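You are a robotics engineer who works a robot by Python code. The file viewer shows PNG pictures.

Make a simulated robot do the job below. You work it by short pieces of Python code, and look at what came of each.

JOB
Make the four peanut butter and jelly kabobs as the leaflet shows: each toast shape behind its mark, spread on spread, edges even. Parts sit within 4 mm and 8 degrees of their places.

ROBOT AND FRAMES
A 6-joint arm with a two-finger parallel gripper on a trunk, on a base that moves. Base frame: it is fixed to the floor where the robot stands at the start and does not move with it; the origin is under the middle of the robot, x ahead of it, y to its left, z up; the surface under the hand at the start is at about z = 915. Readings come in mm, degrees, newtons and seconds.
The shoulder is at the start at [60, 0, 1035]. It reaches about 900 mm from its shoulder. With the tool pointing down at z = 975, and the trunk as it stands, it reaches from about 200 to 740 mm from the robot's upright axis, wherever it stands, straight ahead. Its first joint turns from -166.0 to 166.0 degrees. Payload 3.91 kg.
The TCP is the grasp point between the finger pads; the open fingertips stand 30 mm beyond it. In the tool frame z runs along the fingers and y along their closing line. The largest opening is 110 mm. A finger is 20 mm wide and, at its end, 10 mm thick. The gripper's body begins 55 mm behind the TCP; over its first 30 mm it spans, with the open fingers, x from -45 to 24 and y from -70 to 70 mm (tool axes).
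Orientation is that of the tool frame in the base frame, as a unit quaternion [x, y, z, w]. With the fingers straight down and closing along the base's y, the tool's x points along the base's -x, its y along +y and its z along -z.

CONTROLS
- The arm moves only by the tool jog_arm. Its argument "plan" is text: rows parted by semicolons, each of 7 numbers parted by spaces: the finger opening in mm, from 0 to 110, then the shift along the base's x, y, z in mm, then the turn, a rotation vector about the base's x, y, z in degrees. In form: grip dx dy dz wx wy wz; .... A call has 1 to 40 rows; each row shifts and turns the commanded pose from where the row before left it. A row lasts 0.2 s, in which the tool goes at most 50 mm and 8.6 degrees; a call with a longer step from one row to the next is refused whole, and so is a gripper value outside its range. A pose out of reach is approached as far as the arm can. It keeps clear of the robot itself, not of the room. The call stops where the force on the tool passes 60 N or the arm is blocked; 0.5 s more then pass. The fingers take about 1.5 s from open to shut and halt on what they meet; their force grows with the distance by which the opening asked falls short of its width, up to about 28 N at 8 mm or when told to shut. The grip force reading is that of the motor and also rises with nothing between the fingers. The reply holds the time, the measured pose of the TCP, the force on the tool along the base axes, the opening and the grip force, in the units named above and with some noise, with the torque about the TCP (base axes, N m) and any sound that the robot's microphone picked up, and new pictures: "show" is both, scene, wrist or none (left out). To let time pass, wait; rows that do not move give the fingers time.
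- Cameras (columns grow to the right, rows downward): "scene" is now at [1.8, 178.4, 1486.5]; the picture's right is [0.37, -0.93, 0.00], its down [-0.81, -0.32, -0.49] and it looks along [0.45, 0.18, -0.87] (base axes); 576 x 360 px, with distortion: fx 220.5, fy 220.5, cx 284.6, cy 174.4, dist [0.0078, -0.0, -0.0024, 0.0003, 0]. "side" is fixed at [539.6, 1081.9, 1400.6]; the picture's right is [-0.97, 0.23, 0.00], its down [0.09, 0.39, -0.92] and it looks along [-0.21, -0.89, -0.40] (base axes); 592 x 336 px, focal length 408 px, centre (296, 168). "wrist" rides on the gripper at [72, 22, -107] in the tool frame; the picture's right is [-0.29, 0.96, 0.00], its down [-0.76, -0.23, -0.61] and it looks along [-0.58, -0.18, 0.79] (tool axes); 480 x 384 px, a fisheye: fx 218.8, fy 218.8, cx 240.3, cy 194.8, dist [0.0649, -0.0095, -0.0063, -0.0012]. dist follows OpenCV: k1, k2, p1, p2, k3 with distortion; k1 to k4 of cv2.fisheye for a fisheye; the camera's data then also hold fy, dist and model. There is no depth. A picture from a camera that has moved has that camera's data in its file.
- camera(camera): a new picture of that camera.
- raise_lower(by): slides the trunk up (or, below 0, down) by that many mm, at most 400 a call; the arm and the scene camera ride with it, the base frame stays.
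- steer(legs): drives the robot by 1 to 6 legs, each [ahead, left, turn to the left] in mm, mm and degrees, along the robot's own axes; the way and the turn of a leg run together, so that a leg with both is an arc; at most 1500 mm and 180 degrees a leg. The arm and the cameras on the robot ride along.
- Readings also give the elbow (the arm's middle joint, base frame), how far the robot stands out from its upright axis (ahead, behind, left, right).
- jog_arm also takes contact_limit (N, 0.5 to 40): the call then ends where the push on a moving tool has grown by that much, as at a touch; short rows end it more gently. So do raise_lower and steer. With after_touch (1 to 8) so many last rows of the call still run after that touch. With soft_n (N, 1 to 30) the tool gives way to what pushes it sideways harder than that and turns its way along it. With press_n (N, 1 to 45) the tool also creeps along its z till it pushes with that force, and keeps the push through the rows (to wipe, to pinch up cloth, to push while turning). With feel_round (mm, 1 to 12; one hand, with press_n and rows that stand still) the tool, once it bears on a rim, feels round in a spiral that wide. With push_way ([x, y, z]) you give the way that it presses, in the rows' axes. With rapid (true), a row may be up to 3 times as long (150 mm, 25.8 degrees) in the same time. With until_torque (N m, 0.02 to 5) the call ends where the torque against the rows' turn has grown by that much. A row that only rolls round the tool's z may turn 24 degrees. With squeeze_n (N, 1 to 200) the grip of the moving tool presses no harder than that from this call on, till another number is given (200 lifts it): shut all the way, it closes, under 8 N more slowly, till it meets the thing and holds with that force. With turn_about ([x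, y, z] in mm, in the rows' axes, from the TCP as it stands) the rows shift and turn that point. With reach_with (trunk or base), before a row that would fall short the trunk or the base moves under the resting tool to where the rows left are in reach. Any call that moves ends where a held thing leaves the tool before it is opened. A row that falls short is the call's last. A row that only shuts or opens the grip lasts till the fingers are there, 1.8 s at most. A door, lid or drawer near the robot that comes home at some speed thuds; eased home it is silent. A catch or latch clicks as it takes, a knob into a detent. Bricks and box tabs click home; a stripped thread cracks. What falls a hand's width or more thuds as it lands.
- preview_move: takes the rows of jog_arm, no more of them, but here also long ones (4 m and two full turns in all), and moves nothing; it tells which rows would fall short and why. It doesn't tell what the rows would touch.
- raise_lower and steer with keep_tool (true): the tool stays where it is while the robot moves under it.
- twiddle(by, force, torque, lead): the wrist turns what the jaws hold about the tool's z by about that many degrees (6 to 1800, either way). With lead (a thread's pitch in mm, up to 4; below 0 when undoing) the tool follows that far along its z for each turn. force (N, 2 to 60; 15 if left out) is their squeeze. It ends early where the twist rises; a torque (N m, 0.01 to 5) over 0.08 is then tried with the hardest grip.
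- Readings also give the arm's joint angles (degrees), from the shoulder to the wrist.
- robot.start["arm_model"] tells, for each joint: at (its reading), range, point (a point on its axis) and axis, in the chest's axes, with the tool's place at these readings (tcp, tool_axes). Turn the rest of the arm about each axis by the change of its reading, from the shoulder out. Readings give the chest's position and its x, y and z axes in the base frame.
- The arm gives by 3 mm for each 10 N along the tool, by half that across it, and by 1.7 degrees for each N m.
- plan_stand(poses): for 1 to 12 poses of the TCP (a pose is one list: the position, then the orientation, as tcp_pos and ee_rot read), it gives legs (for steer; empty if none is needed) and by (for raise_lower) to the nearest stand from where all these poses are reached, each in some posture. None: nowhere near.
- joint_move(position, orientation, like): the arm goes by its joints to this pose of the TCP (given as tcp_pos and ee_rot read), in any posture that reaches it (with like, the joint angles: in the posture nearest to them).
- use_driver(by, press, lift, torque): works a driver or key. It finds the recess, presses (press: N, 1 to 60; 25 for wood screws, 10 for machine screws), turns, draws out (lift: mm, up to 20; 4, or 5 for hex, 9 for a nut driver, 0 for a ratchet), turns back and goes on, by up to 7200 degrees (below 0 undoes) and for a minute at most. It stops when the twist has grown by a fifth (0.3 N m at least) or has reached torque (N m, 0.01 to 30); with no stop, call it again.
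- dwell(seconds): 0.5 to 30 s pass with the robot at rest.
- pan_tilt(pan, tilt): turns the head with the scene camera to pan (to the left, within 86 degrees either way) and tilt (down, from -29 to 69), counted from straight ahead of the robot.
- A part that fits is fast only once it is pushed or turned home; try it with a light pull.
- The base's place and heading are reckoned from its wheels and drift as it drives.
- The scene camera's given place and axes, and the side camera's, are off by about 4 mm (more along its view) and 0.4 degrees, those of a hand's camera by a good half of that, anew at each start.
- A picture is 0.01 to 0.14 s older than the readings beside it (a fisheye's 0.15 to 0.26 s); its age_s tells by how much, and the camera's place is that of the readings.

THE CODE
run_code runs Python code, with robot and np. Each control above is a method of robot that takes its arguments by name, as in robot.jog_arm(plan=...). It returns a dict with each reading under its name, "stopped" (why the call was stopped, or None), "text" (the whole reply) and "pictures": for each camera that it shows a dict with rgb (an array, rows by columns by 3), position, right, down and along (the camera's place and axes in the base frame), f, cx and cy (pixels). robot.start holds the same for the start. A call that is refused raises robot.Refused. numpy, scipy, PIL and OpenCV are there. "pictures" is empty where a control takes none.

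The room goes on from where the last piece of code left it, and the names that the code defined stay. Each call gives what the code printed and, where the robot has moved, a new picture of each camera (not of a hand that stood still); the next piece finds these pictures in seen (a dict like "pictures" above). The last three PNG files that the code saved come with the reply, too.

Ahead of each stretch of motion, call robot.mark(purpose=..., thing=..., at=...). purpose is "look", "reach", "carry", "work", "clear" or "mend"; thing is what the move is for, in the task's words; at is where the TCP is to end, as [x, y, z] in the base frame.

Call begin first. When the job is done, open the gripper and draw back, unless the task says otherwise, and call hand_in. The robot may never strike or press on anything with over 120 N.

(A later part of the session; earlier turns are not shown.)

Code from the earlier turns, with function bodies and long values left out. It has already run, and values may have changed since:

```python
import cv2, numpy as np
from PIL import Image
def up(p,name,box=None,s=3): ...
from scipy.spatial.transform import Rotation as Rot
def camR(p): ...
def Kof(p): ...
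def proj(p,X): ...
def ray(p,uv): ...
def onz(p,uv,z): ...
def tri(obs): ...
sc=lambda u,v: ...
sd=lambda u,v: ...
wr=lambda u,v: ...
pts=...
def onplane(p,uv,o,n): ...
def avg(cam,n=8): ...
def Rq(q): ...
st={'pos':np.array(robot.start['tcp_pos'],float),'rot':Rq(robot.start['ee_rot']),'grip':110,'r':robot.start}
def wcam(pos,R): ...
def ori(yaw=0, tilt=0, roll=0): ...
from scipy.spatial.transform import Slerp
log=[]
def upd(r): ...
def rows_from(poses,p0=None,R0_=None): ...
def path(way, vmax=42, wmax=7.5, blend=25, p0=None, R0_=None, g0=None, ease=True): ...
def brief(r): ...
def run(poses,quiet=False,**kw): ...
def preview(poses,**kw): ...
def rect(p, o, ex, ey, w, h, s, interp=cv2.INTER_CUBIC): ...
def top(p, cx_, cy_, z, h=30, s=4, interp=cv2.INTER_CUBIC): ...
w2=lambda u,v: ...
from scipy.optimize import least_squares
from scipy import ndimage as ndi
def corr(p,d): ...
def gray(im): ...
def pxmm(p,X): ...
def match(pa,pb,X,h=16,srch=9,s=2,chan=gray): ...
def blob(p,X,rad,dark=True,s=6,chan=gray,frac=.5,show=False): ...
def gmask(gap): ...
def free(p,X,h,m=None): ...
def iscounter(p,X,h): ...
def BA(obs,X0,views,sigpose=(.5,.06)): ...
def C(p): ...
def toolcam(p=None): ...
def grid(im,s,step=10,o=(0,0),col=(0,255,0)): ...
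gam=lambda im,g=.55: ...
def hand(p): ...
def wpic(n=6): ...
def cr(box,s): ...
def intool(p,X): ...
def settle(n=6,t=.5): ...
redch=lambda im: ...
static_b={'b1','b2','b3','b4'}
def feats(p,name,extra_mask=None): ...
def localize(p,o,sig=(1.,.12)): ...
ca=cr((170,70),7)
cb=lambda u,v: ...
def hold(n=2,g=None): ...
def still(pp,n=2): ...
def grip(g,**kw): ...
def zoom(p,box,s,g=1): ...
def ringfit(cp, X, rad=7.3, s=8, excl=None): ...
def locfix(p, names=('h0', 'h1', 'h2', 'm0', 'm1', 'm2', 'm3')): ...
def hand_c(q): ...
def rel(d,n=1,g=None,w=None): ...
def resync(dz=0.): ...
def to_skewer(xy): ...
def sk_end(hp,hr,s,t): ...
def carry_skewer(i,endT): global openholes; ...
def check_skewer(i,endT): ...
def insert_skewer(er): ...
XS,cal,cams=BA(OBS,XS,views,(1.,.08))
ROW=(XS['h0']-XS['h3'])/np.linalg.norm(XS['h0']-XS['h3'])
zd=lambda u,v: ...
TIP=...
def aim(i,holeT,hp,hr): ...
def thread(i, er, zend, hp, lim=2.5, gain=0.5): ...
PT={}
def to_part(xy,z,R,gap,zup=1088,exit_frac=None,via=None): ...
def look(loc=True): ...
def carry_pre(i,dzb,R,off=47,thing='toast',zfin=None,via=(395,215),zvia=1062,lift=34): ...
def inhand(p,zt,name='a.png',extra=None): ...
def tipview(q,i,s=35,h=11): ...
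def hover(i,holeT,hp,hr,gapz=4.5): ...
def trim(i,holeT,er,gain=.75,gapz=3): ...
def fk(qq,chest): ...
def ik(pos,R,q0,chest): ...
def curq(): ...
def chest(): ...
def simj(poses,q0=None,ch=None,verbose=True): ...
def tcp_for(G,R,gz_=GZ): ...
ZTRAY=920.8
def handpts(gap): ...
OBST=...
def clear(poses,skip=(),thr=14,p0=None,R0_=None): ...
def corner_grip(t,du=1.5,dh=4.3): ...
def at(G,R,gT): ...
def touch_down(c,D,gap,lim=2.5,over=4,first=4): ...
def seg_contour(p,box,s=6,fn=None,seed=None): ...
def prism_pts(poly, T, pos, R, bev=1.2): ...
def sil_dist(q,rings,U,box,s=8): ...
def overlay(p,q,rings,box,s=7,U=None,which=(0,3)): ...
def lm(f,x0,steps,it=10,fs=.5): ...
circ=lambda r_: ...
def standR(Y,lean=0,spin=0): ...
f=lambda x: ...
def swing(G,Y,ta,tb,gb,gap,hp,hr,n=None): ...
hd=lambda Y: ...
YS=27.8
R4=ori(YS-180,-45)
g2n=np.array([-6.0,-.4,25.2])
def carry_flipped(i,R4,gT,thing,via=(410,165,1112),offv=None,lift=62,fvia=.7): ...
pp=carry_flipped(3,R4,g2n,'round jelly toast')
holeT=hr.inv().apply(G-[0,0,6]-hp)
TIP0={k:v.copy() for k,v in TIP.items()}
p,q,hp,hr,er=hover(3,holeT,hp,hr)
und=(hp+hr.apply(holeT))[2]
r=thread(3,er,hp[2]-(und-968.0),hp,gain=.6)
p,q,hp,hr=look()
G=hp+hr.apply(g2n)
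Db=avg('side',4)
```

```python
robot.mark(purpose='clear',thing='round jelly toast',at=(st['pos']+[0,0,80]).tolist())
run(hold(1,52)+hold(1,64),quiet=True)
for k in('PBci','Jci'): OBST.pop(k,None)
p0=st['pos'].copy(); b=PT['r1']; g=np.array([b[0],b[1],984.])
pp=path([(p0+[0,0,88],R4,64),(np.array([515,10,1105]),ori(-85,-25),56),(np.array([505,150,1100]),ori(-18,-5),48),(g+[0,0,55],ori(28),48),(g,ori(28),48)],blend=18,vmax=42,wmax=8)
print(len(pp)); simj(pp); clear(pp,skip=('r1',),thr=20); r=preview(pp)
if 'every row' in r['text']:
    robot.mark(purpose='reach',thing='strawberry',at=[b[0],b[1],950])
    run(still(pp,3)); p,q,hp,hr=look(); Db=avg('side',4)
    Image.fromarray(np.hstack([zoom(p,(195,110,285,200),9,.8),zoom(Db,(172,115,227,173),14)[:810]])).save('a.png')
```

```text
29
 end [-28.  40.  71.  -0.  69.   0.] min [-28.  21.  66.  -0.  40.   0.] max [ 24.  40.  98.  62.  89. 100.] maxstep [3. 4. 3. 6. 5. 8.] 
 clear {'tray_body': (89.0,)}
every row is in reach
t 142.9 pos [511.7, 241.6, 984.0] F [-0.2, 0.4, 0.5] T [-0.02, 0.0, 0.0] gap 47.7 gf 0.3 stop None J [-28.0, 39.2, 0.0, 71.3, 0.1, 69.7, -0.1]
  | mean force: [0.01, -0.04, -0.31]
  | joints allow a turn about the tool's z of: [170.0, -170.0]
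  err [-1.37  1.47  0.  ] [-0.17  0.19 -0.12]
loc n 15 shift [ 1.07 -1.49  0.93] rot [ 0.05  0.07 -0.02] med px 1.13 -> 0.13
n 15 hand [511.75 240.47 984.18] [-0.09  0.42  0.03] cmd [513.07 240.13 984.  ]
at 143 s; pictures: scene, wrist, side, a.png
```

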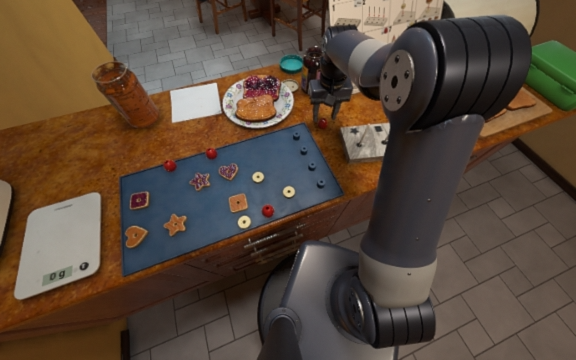

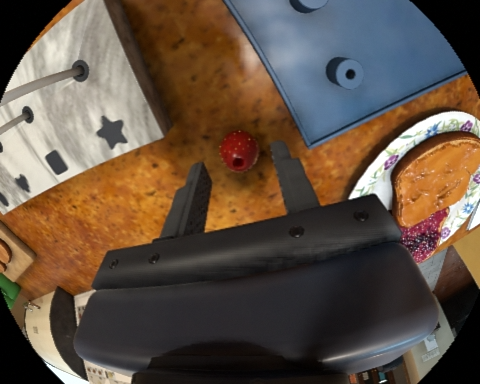

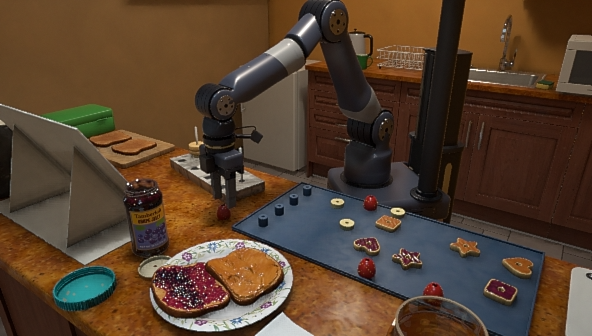

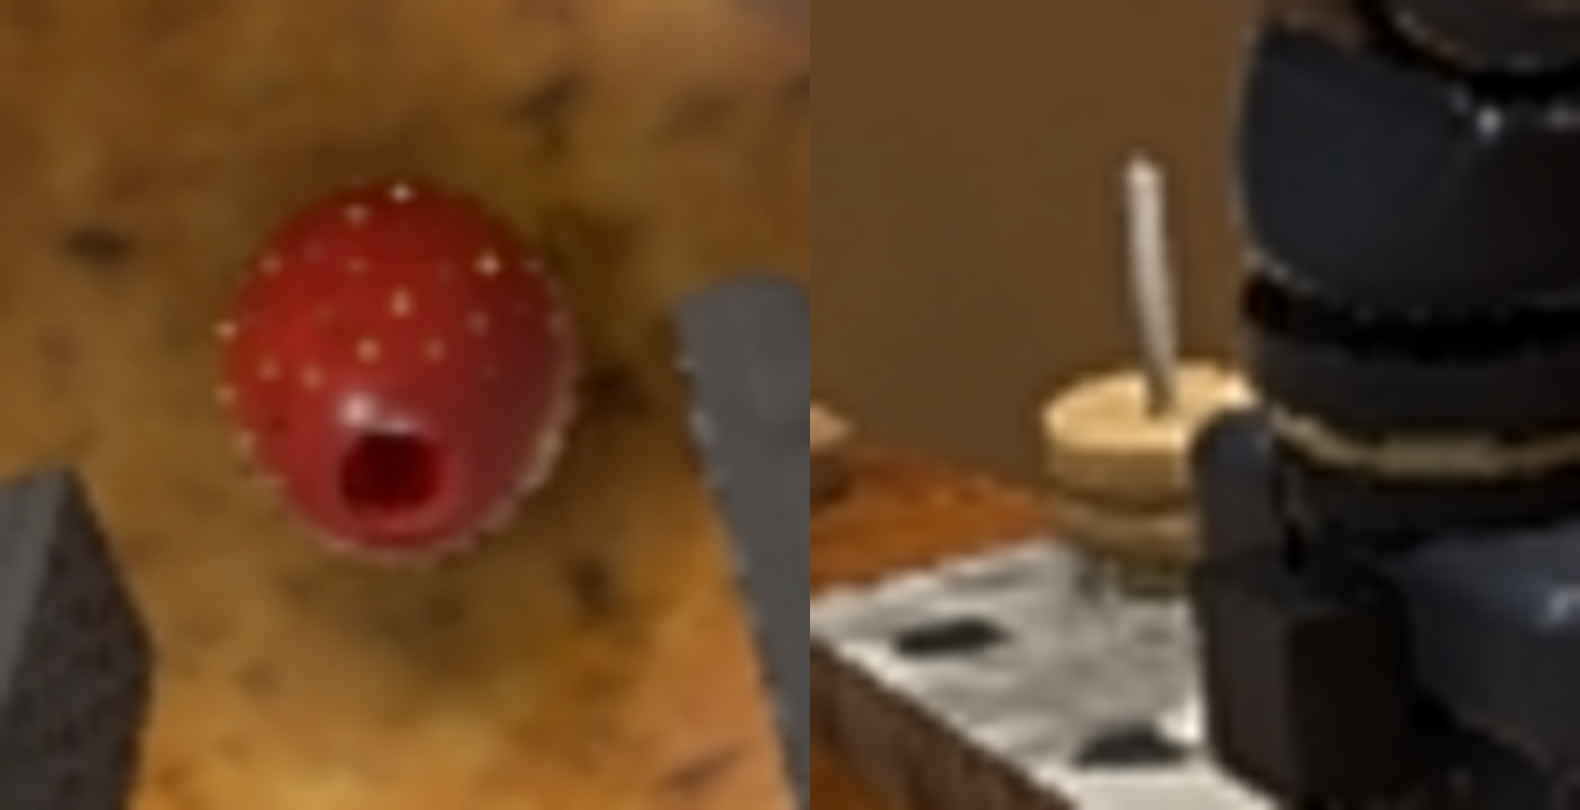

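```python
uv=cr((195,110),9)(391,472)
X,e_=tri([(q,uv),(cams['Wa'],ca(14,881)),(cams['W2'],cb(1073,1098)),(cams['D'],pts['str1'][1])]); print(X,e_)
HS=X[2]-914.6; print('height',HS); Xs=onz(q,[uv],X[2])[0]; print(Xs)
p0=st['pos'].copy(); c=(Xs-hp)*[1,1,0]*.8; D=hp[2]-(914.6+30+3.5)
run(still([(p0+c+[0,0,-D*f],ori(28),44) for f in(.3,.65,.9,1)],1),quiet=True)
p,q,hp,hr=look(); Wr0=p; print('top in tool',hr.inv().apply(Xs-hp)); zt=hr.inv().apply(Xs-hp)[2]
run(hold(1,0)+hold(2,0),squeeze_n=2.5)
p,q,hp,hr=look(); print('top in tool',hr.inv().apply(Xs-hp)); Wr1=p
Image.fromarray(np.hstack([zoom(Wr0,(195,120,285,210),9,.8),zoom(p,(195,120,285,210),9,.8)])).save('a.png')
```

```text
[514.9  240.42 947.54] [0.6, 0.2, 0.6, 1.3]
height 32.93988077733343
[515.52 240.15 947.54]
loc n 10 shift [-1.38 -1.57  2.14] rot [-0.    0.12 -0.05] med px 2.15 -> 0.12
n 10 hand [514.38 238.97 948.72] [-0.14  0.55  0.02] cmd [516.08 239.88 947.92]
top in tool [-1.58  0.51  1.17]
t 145.8 pos [515.0, 240.2, 947.6] F [0.0, 0.0, -0.8] T [0.01, -0.01, 0.0] gap 32.2 gf 2.0 stop None J [-27.8, 42.4, 0.0, 72.8, -0.1, 65.1, -0.1]
  | mean force: [0.05, 0.07, 0.11]
  | joints allow a turn about the tool's z of: [170.0, -170.0]
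  err [-1.08  0.32 -0.32] [-0.17  0.19  0.02]
loc n 12 shift [-0.13 -1.7   1.01] rot [ 0.04  0.03 -0.08] med px 1.65 -> 0.08
n 12 hand [514.87 239.3  947.97] [-0.23  0.3   0.05] cmd [516.08 239.88 947.92]
top in tool [-0.98  0.45  0.43]
at 146 s; pictures: scene, wrist, side, a.png
```

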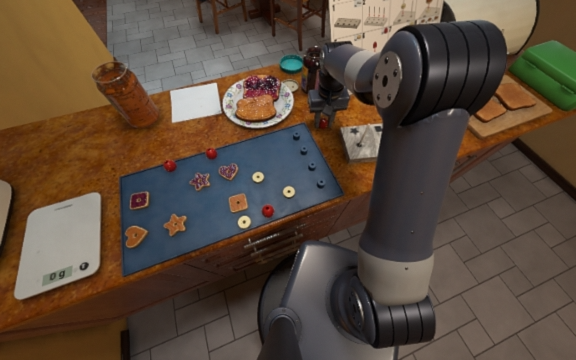

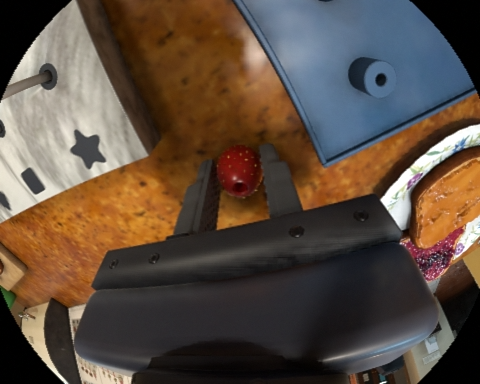

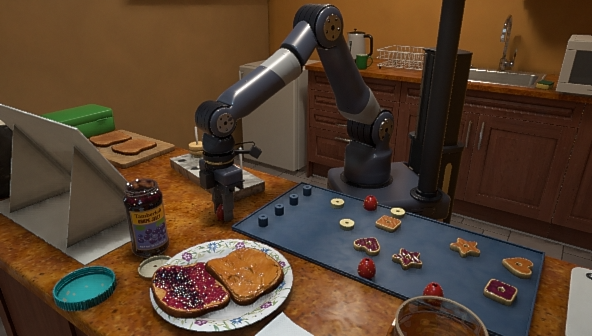

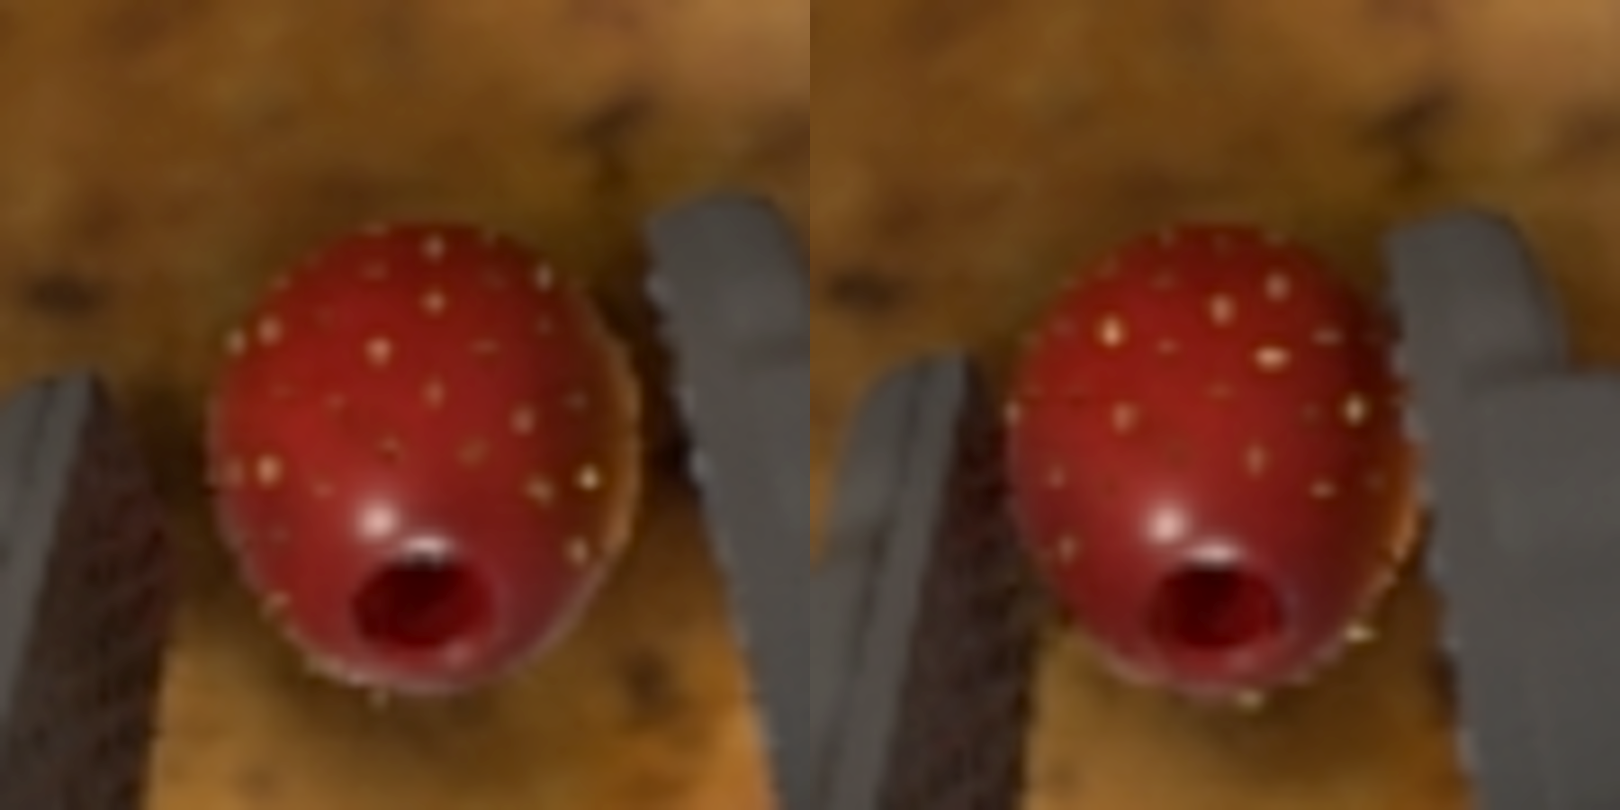

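```python
topT=onz(toolcam(),[cr((195,120),9)(406,603)],.6)[0]; print(topT); dzb=hp[2]-914.6
TIP[3]=TIP0[3].copy()
p,q,hp,hr=carry_pre(3,dzb,ori(28),off=43,thing='strawberry',zfin=981,via=(520,150),zvia=1060,lift=60)
Image.fromarray(np.hstack([zoom(p,(195,120,285,210),9,.8)[:770],tipview(q,3)])).save('a.png')
```

```text
[-1.13 -0.06  0.6 ]
t 148.9 pos [546.5, -55.5, 1079.3] F [0.4, 0.3, -0.1] T [0.0, 0.0, 0.01] gap 32.2 gf 1.8 stop None J [6.4, 30.9, 0.0, 67.5, -0.2, 81.7, -34.4]
  | mean force: [-0.11, -0.2, 0.04]
  | joints allow a turn about the tool's z of: [200.0, -130.0]
  err [-0.59 -2.22  1.43] [-0.06  0.22  0.02]
loc n 15 shift [-0.43 -0.39  0.48] rot [-0.    0.04  0.01] med px 0.29 -> 0.06
n 15 hand [ 545.7   -55.6  1078.02] [-0.12  0.34  0.03] cmd [ 547.09  -53.28 1077.87]
at 149 s; pictures: scene, wrist, side, a.png
```

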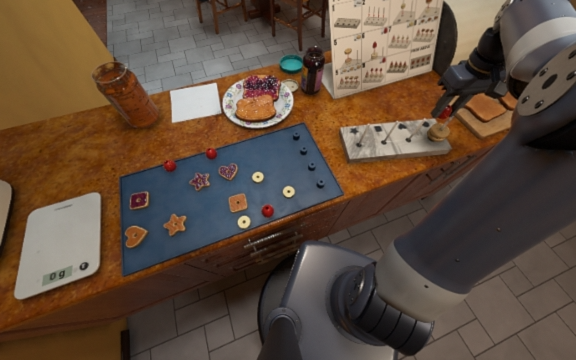

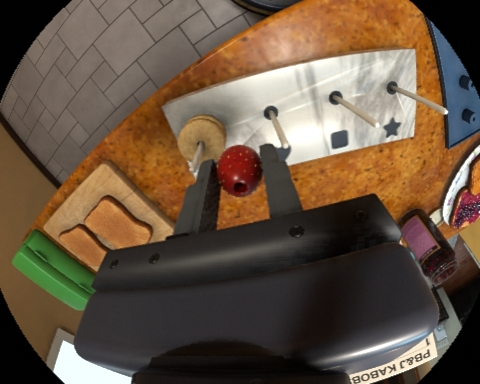

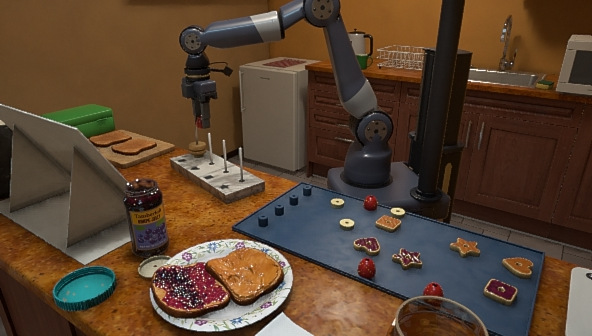

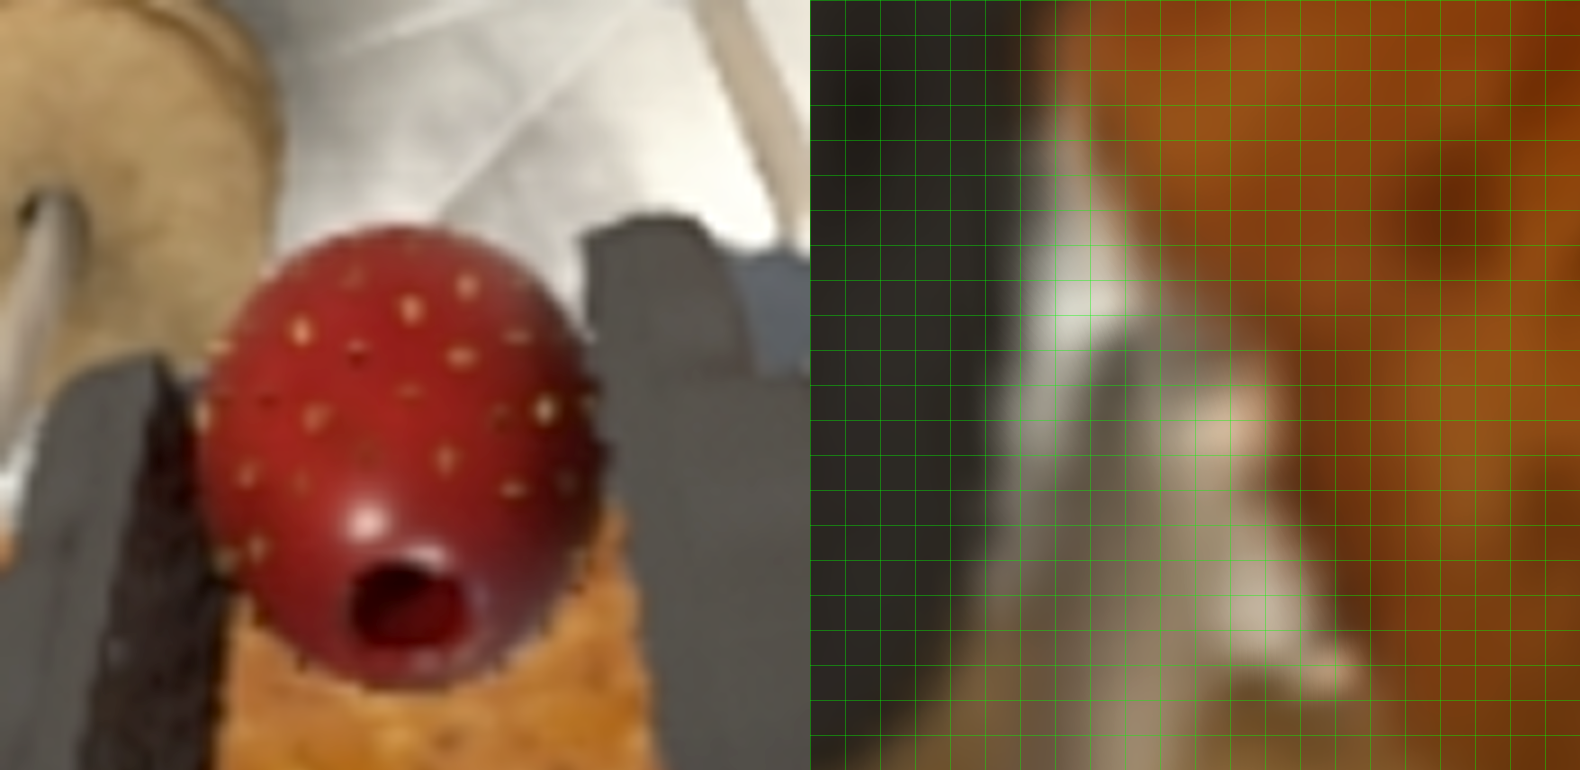

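```python
def align_thread(i,holeT,hp,hr,zund,tol=1.3,lim=2.5):
    p,q,hp,hr,er=hover(i,holeT,hp,hr)
    k=0
    while np.hypot(*er[:2])>tol and k<3:
        p,q,hp,hr,er=trim(i,holeT,er,gain=.75 if np.hypot(*er[:2])>2 else .6); k+=1
    if np.hypot(*er[:2])>tol+.3: print('NOT ALIGNED'); return p,q,hp,hr,False
    und=(hp+hr.apply(holeT))[2]
    r=thread(i,er,hp[2]-(und-zund),hp,lim=lim)
    p,q,hp,hr=look(); u=(hp+hr.apply(holeT)); print('underside at',u,'wanted z',zund)
    return p,q,hp,hr,u[2]<zund+5
p,q,hp,hr,ok=align_thread(3,np.array([-1.1,-.2,dzb]),hp,hr,980.0)
Db=avg('side',4)
Image.fromarray(np.hstack([zoom(p,(180,110,300,230),7,.8),zoom(Db,(170,110,230,170),14)])).save('a.png')
```

```text
tip - hole [ 20.59 -35.98  -9.14]
loc n 18 shift [-0.67 -0.86  0.84] rot [ 0.01 -0.03  0.13] med px 0.27 -> 0.1
n 18 hand [ 565.78  -90.77 1072.52] [-0.14  0.23 -0.02] cmd [ 567.68  -89.27 1073.23]
tip - hole [ 0.44 -0.8  -3.64]
t 154.4 pos [566.3, -91.0, 1016.9] F [0.2, 1.0, -0.1] T [0.0, -0.01, 0.01] gap 32.2 gf 2.0 stop stopped in row 16: the force on the tool changed by as much as was asked; the commanded pose now lies on the row's line, as far along as the tool got J [10.1, 37.7, 0.0, 68.0, -0.3, 74.5, -38.1]
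  | joints allow a turn about the tool's z of: [210.0, -130.0]
  | stopped in row 16: the force on the tool changed by as much as was asked; the commanded pose now lies on the row's line, as far along as the tool got
  err [0. 0. 0.] [0. 0. 0.]
loc n 9 shift [-0.56 -0.75  0.37] rot [-0.04  0.09 -0.  ] med px 0.51 -> 0.08
n 9 hand [ 565.82  -90.91 1015.62] [-0.18  0.32  0.01] cmd [ 567.9   -89.67 1016.9 ]
underside at [566.69 -90.68 982.25] wanted z 980.0
at 154 s; pictures: scene, wrist, side, a.png
```

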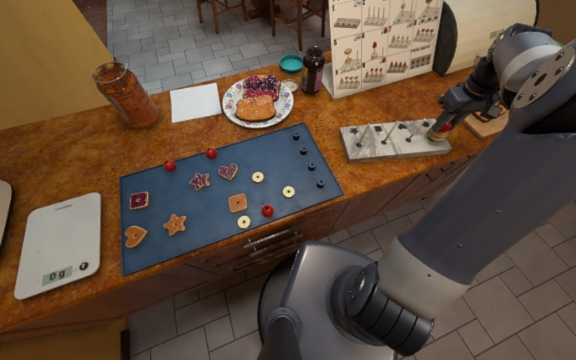

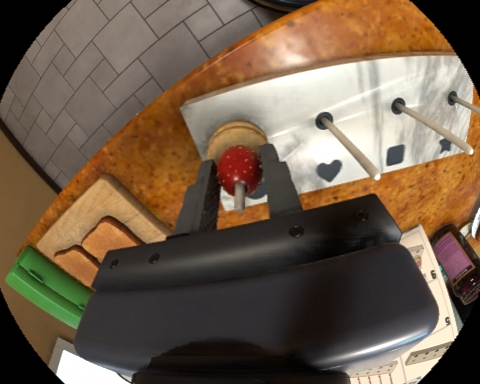

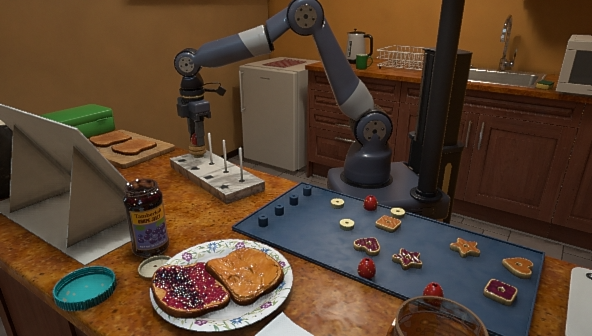

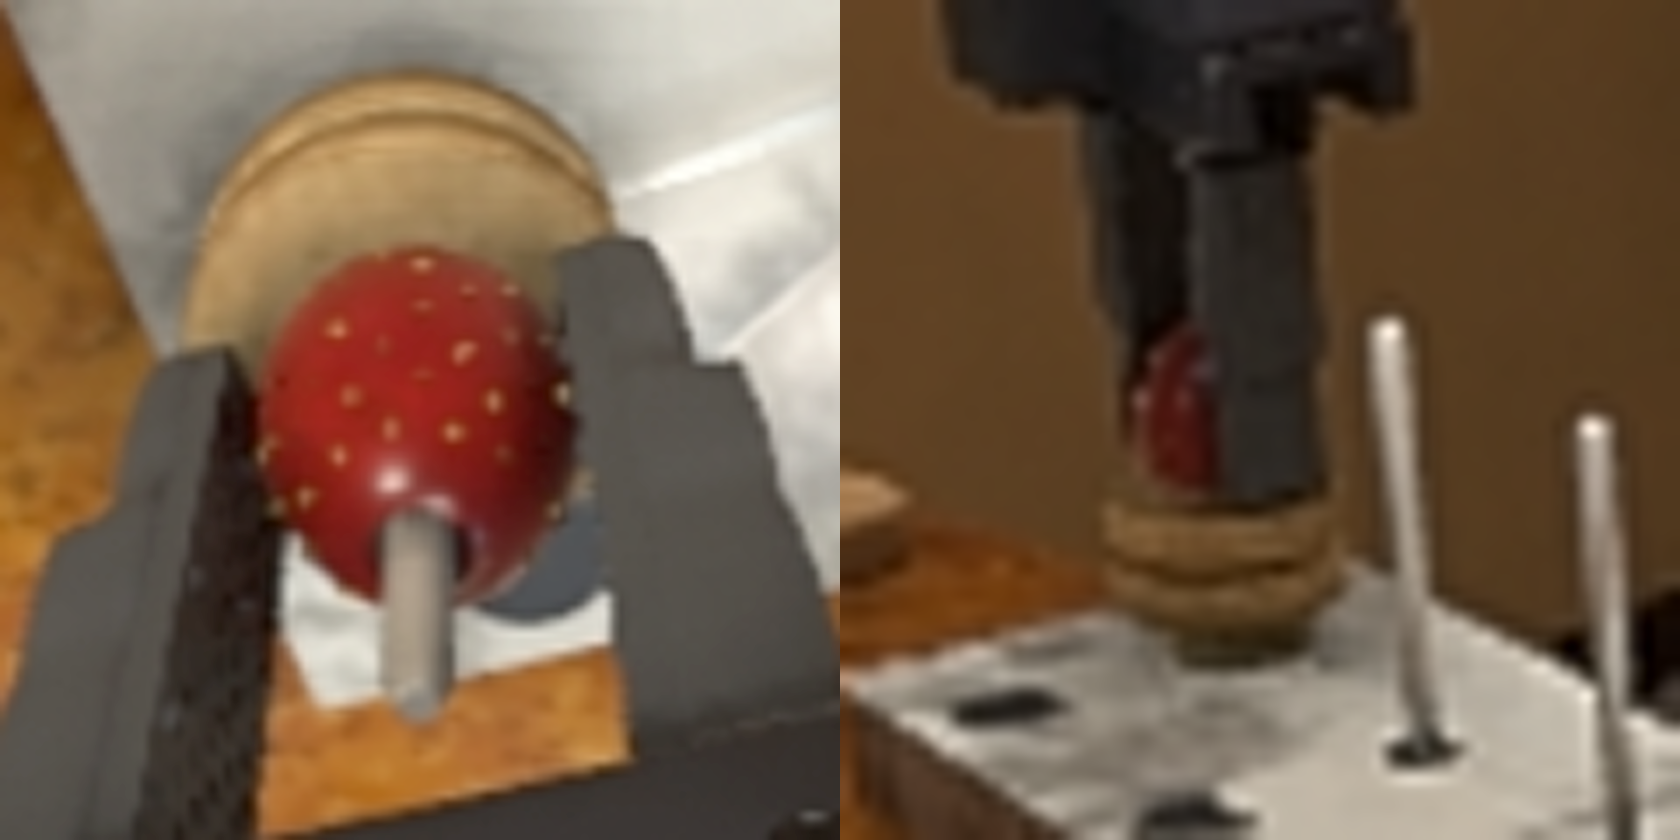

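```python
def holefit(cp,X,r0=2.2,r1=6.,s=10,guess=3.9):
    # circle on the strongest dark-to-light edge round a hole
    X=np.array(X,float)
    for it in range(3):
        g=ndi.gaussian_filter(gray(top(cp,X[0],X[1],X[2],9,s)),2); c=(g.shape[0]-1)/2
        if it==0:
            yy,xx=np.mgrid[:g.shape[0],:g.shape[0]]; k=(np.hypot(xx-c,yy-c)<3.6*s).astype(np.float32)
            v=cv2.filter2D(g,-1,k/k.sum(),borderType=cv2.BORDER_REPLICATE); v[np.hypot(xx-c,yy-c)>4.5*s]=1e9
            j,i=np.unravel_index(v.argmin(),v.shape); X=X+[-(j-c)/s,-(i-c)/s,0]; continue
        E=[];rr=np.arange(r0,r1,.05)
        for a in np.radians(np.arange(0,360,10)):
            v=ndi.map_coordinates(g,[c+rr*s*np.sin(a),c+rr*s*np.cos(a)],order=1); k=np.argmax(np.gradient(v)); E.append((rr[k]*np.cos(a),rr[k]*np.sin(a)))
        E=np.array(E); z=least_squares(lambda w:np.hypot(*(E-w[:2]).T)-w[2],[0,0,guess],loss='cauchy',f_scale=.25).x; X=X+[-z[1],-z[0],0]
    return X,2*z[2]
def cross(im,u,v,col=(255,0,0)):
    im=im.copy(); cv2.drawMarker(im,(int(round(u)),int(round(v))),col,cv2.MARKER_CROSS,24,1); return im
def inhand2(p,q,hT,i):
    im=grid(gam(rect(toolcam(p),[35,-35,hT[2]],[0,1,0],[-1,0,0],70,70,11),.8),11,5)
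    im=cross(im,(hT[1]+35)*11,(35-hT[0])*11)
    Image.fromarray(np.hstack([im,cross(tipview(q,i),385,385)])).save('a.png')
def fetch_banana(n,i,via):
    b=XS[n]; robot.mark(purpose='reach',thing='banana slice',at=[b[0],b[1],955])
    pp=to_part(b,968,ori(28),48,zup=1092,via=via); clear(pp,skip=(n,),thr=10); run(still(pp,3)); static_b.discard(n); OBST.pop(n,None)
    p,q,hp,hr=look(); X,dia=holefit(q,b); print('slice',X,dia,b)
    if np.linalg.norm(X-b)>5: raise RuntimeError('slice not found')
    p0=st['pos'].copy(); c=(X-hp)*[1,1,0]*.7; D=hp[2]-955.2
    run([(p0+c+[0,0,-D*f],ori(28),41) for f in(.5,.9,1)],quiet=True); run(hold(1,0)+hold(1,0),squeeze_n=2.5)
    p,q,hp,hr=look(); dzb=hp[2]-ZTRAY; hT,dia=holefit(toolcam(p),[0,0,hp[2]-932.5]); print('hole in tool',hT,dia,'dzb',dzb)
    p,q,hp,hr=carry_pre(i,dzb,ori(28),off=42,thing='banana slice',zfin=948,via=(405,195))
    inhand2(p,q,hT,i); return p,q,hp,hr,np.array([hT[0],hT[1],dzb])
robot.mark(purpose='clear',thing='strawberry',at=(st['pos']+[0,0,70]).tolist()); run(hold(1,48),quiet=True); OBST.pop('r1')
p,q,hp,hr,holeT=fetch_banana('b3',2,(410,110,1092))
```

```text
clear {'tray_body': (102.2,)}
t 159.6 pos [243.2, 256.5, 966.2] F [-0.8, 0.4, -0.3] T [0.0, 0.02, 0.0] gap 48.3 gf 0.0 stop None J [-54.3, 14.4, 0.0, 111.9, 0.2, 53.9, 26.2]
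  | mean force: [-0.04, -0.21, -0.05]
  | joints allow a turn about the tool's z of: [140.0, -190.0]
  err [-1.44  0.68 -1.8 ] [-0.06  0.22  0.02]
loc n 6 shift [0.07 0.72 0.37] rot [-0.05 -0.01 -0.07] med px 0.76 -> 0.04
n 6 hand [243.19 255.87 966.24] [-0.14  0.31 -0.06] cmd [244.64 255.82 968.  ]
slice [244.75 255.04 932.51] 8.123710178964346 [244.64 255.82 932.51]
t 161.8 pos [244.5, 255.5, 955.6] F [0.7, 0.8, -0.1] T [0.03, 0.0, 0.02] gap 29.7 gf 2.8 stop None J [-54.0, 16.0, 0.0, 112.3, 0.0, 52.1, 26.0]
  | mean force: [-0.02, 0.02, 0.03]
  | joints allow a turn about the tool's z of: [140.0, -190.0]
  err [-1.23  0.26 -1.36] [-0.44  0.36 -0.09]
loc n 5 shift [0.15 0.05 0.34] rot [-0.02 -0.03  0.03] med px 0.36 -> 0.06
n 5 hand [244.74 255.25 954.97] [-0.42  0.37  0.  ] cmd [245.73 255.24 956.96]
hole in tool [ 0.4  -0.3  22.47] 7.444195531484671 dzb 34.173120678077794
t 163.3 pos [313.7, 228.1, 1041.6] F [0.6, -1.0, 0.1] T [-0.04, -0.01, 0.01] gap 17.4 gf 0.1 stop stopped in row 6: the held thing left the tool; the commanded pose is now the measured one J [-41.4, 11.0, 0.0, 100.5, 0.7, 68.9, 13.2]
  | joints allow a turn about the tool's z of: [160.0, -180.0]
  | stopped in row 6: the held thing left the tool; the commanded pose is now the measured one
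  err [0. 0. 0.] [0. 0. 0.]
loc n 17 shift [-0.16 -0.16  0.1 ] rot [ 0.01 -0.03 -0.02] med px 0.24 -> 0.04
n 17 hand [ 313.03  228.2  1041.16] [0.01 0.15 0.04] cmd [ 313.7  228.1 1041.6]
at 164 s; pictures: scene, wrist, side, a.png
```

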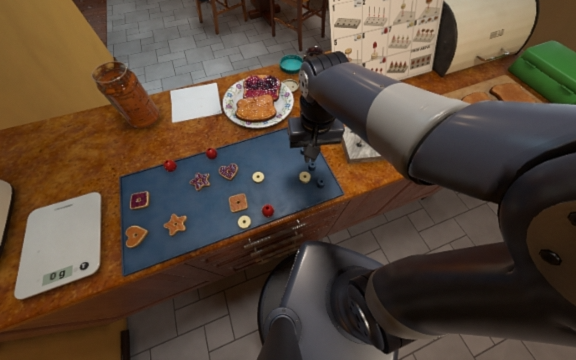

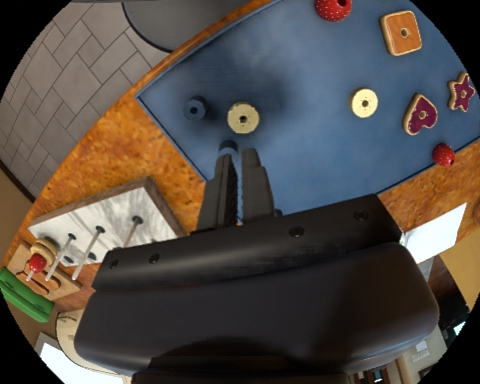

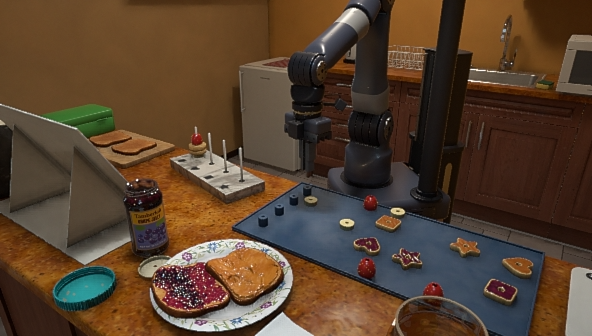

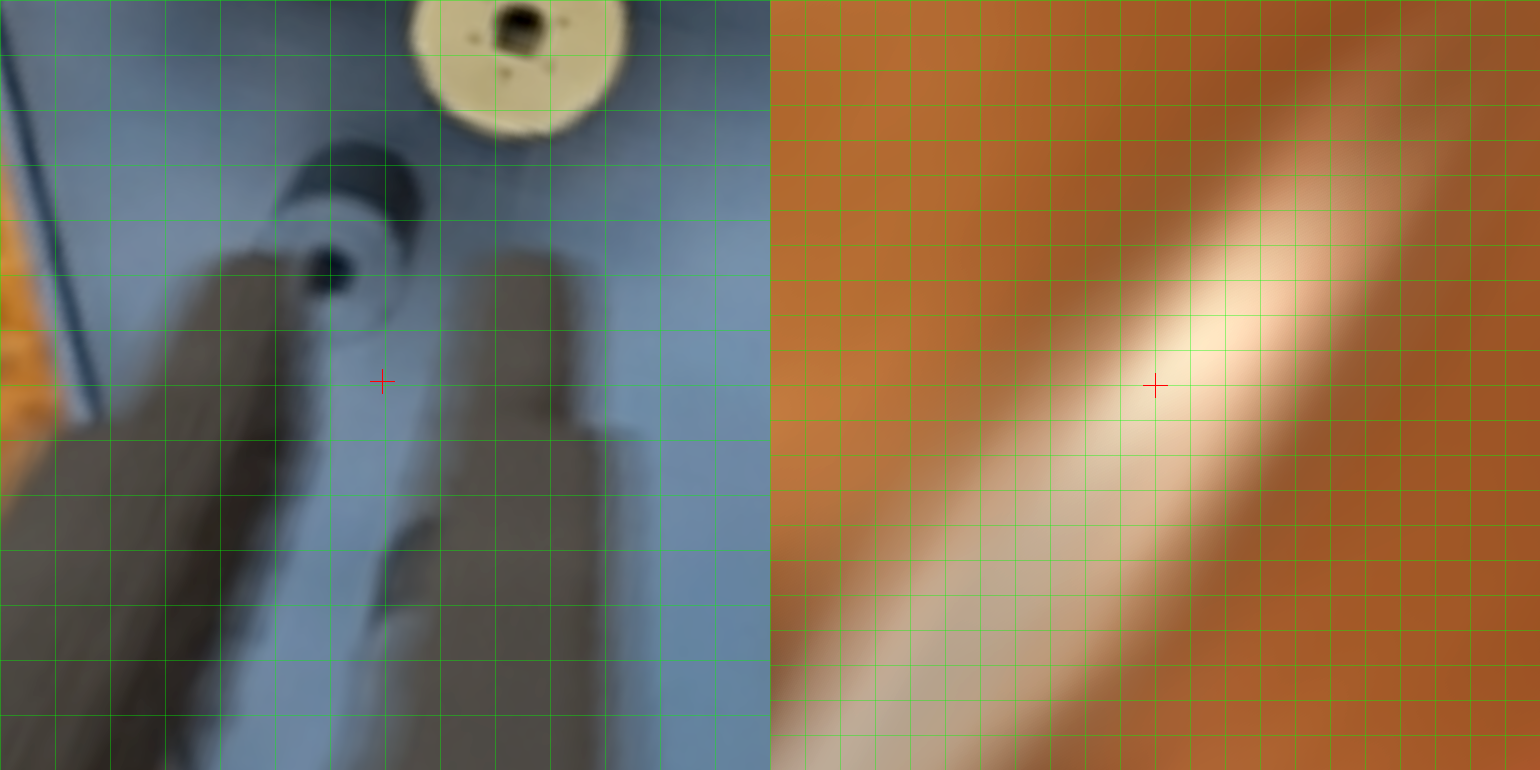

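```python
print(log[-1]['text'])
X=onz(q,[(243,119)],932.5)[0]; X,dia=holefit(q,X); print(X,dia)
XS['b3']=X.copy()
Image.fromarray(grid(top(q,X[0],X[1],932.5,70,6),6,10)).save('a.png')
```

```text
clock: 163.3
tcp_pos: [313.7, 228.1, 1041.6]
ee_rot: [-0.241, 0.97, 0.003, -0.005]
ft_force: [0.6, -1.0, 0.1]
torque: [-0.04, -0.01, 0.01]
finger_gap: 17.4
grip_force: 0.1
joint angles: [-41.4, 11.0, 0.0, 100.5, 0.7, 68.9, 13.2]
elbow: [88.6, 25.0, 1399.4]
joints allow a turn about the tool's z of: [160.0, -180.0]
trunk travel left (down, up): [-475.0, 115.0]
robot x, y, heading: [-0.5, -0.1, -0.0]
stands out: [371.0, 296.0, 296.0, 296.0]
chest position: [0.1, 1.3, 1035.1]
chest axes: [[1.0, 0.0, -0.0002], [0.0, 1.0, -0.0008], [0.0002, 0.0008, 1.0]]
head pan, tilt: [21.4, 60.9]
stopped in row 6: the held thing left the tool; the commanded pose is now the measured one
[304.32 230.63 932.5 ] 7.8261670433452535
at 164 s; pictures: a.png
```

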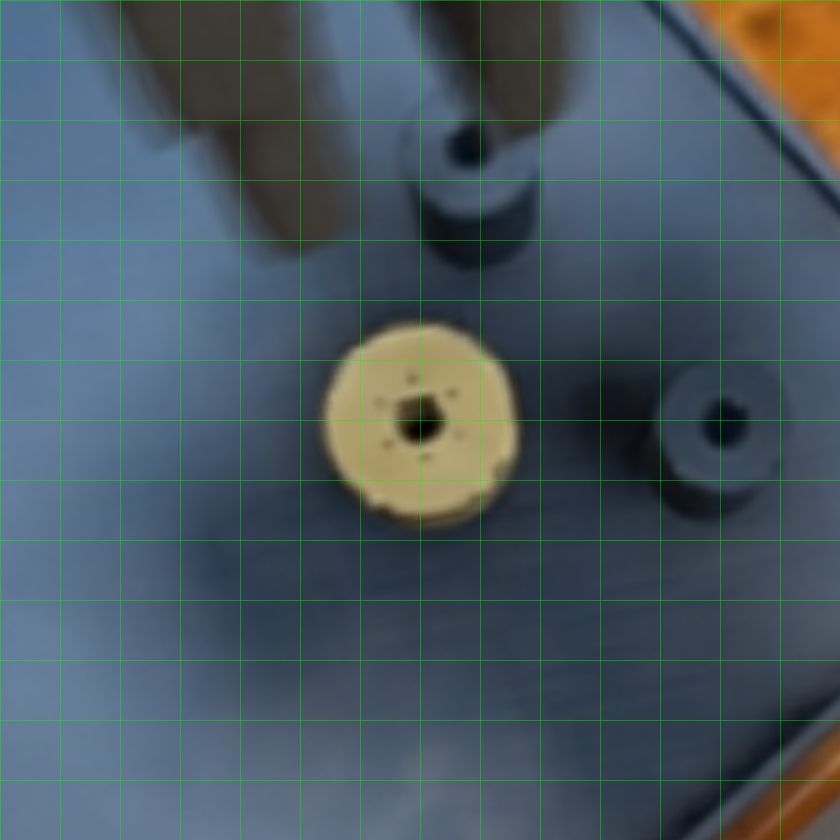

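```python
st['rot']=st['mrot']; st['grip']=18
b=XS['b3']; robot.mark(purpose='mend',thing='banana slice',at=[b[0],b[1],953])
g=np.array([b[0]+.5,b[1],972.])
pp=path([(g+[0,0,35],ori(28),45),(g,ori(28),45)],vmax=25); pp=[(a,R,45) for a,R,_ in pp]
run(still(pp,3),squeeze_n=5)
def grab_banana(b):
    p,q,hp,hr=look(); X,dia=holefit(q,b); print('slice',X,dia,b)
    if np.linalg.norm(X-b)>5: raise RuntimeError('slice not found')
    p0=st['pos'].copy(); c=(X-hp)*[1,1,0]*.7; D=hp[2]-952.6
    run([(p0+c+[0,0,-D*f],ori(28),42) for f in(.45,.8,.95,1)],quiet=True); run(hold(1,0)+hold(2,0),squeeze_n=5)
    p,q,hp,hr=look(); dzb=hp[2]-ZTRAY; hT,dia=holefit(toolcam(p),[0,0,hp[2]-932.5]); print('hole in tool',hT,dia,'dzb',dzb)
    return p,hT,dzb
p,hT,dzb=grab_banana(b)
Image.fromarray(zoom(p,(190,115,290,215),8,.8)).save('a.png')
```

```text
t 165.8 pos [304.7, 230.3, 972.5] F [1.5, -0.6, -0.6] T [0.0, 0.0, 0.02] gap 45.4 gf 0.1 stop None J [-43.1, 16.6, 0.0, 107.9, 0.3, 55.4, 14.9]
  | mean force: [-0.09, 0.32, 0.14]
  | joints allow a turn about the tool's z of: [150.0, -180.0]
  err [-0.12 -0.33  0.5 ] [ 0.14 -0.08 -0.09]
loc n 11 shift [1.19 0.24 0.03] rot [-0.02  0.03  0.01] med px 0.98 -> 0.04
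n 11 hand [304.44 230.96 971.83] [ 0.2   0.12 -0.02] cmd [304.82 230.63 972.  ]
slice [304.2  230.75 932.5 ] 7.981012995451286 [304.32 230.63 932.5 ]
t 169.3 pos [304.5, 230.1, 952.5] F [-0.8, -0.3, 1.7] T [0.07, 0.0, -0.01] gap 26.6 gf 4.2 stop None J [-43.1, 18.8, 0.0, 109.5, 0.2, 51.5, 15.0]
  | mean force: [-0.26, -0.08, 0.17]
  | joints allow a turn about the tool's z of: [150.0, -180.0]
  err [-0.15 -0.39 -0.27] [ 0.14 -0.08 -0.09]
loc n 9 shift [-0.93 -0.36  1.01] rot [-0.01 -0.02 -0.02] med px 1.0 -> 0.03
n 9 hand [303.99 230.38 952.08] [ 0.21  0.14 -0.02] cmd [304.65 230.49 952.77]
hole in tool [ 0.11 -0.45 19.58] 7.082394606543108 dzb 31.280038633493064
at 169 s; pictures: scene, wrist, side, a.png
```

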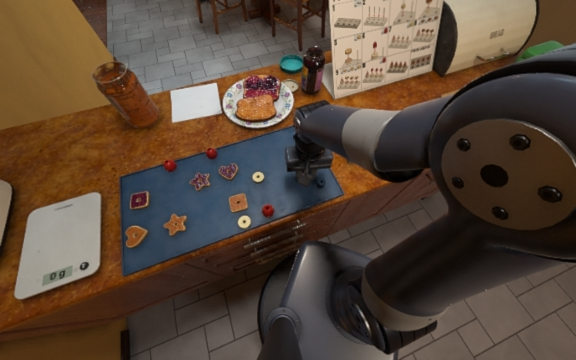

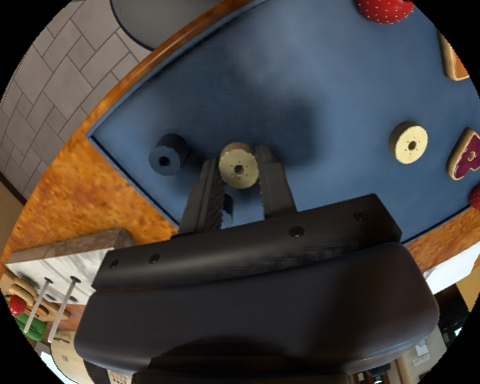

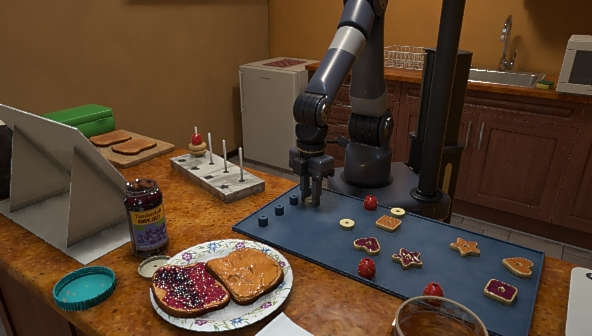

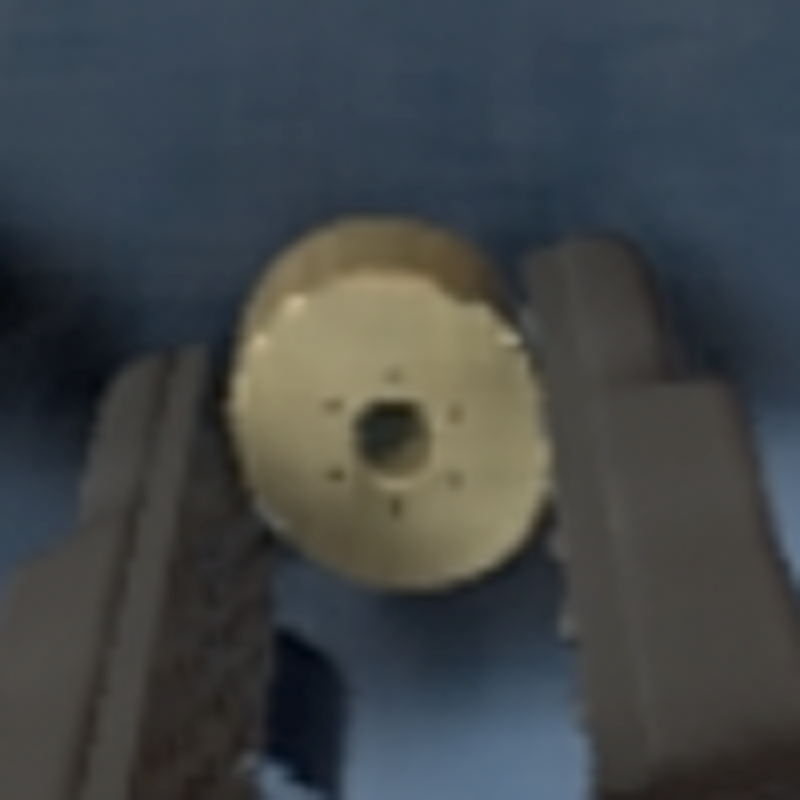

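```python
def carry_pre(i,dzb,R,off=47,thing='toast',zfin=None,via=(395,215),zvia=1062,lift=46,vmax=34,fv=.8,offv=None):
    h=TIP[i]; offv=ROW*off if offv is None else offv; pre=np.array([h[0],h[1],1044.5+dzb])+offv; p0=st['pos'].copy(); sl=Slerp([0,1],Rot.concatenate([st['rot'],R]))
    robot.mark(purpose='carry',thing=thing,at=[h[0],h[1],zfin+dzb])
    way=[(p0+[0,0,lift],st['rot'],0)]
    if via is not None: way+=[(np.array([via[0],via[1],zvia+dzb]),sl(fv),0)]
    way+=[(pre+ROW*35+[0,0,12],R,0),(pre,R,0)]
    pp=path(way,blend=26,vmax=vmax); pp=[(p0+[0,0,5],st['rot'],0)]+pp; clear(pp,thr=10)
    r=run(still(pp,3))
    if r['stopped']: raise RuntimeError(r['stopped'])
    return look()
p,q,hp,hr=carry_pre(2,dzb,ori(28),off=42,thing='banana slice',zfin=950,via=(410,170))
inhand2(p,q,hT,2); holeT=np.array([hT[0],hT[1],dzb])
```

```text
clear {'sock3': (6.9, 'finger'), 'tray_body': (88.2,), 'tray_finger': (3.2,)}
t 173.5 pos [511.5, 13.4, 1076.4] F [-0.1, 0.4, -0.3] T [-0.01, 0.02, 0.02] gap 26.6 gf 4.6 stop None J [-1.6, 25.3, 0.0, 76.1, 0.3, 78.6, -26.5]
  | mean force: [0.02, 0.02, -0.45]
  | joints allow a turn about the tool's z of: [190.0, -140.0]
  err [-0.58 -1.19  0.62] [ 0.14 -0.08 -0.09]
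loc n 11 shift [-0.2  -0.67 -0.4 ] rot [-0.01  0.04  0.02] med px 0.37 -> 0.18
n 11 hand [ 512.51   12.72 1076.09] [0.16 0.03 0.01] cmd [ 512.08   14.59 1075.78]
at 174 s; pictures: scene, wrist, side, a.png
```

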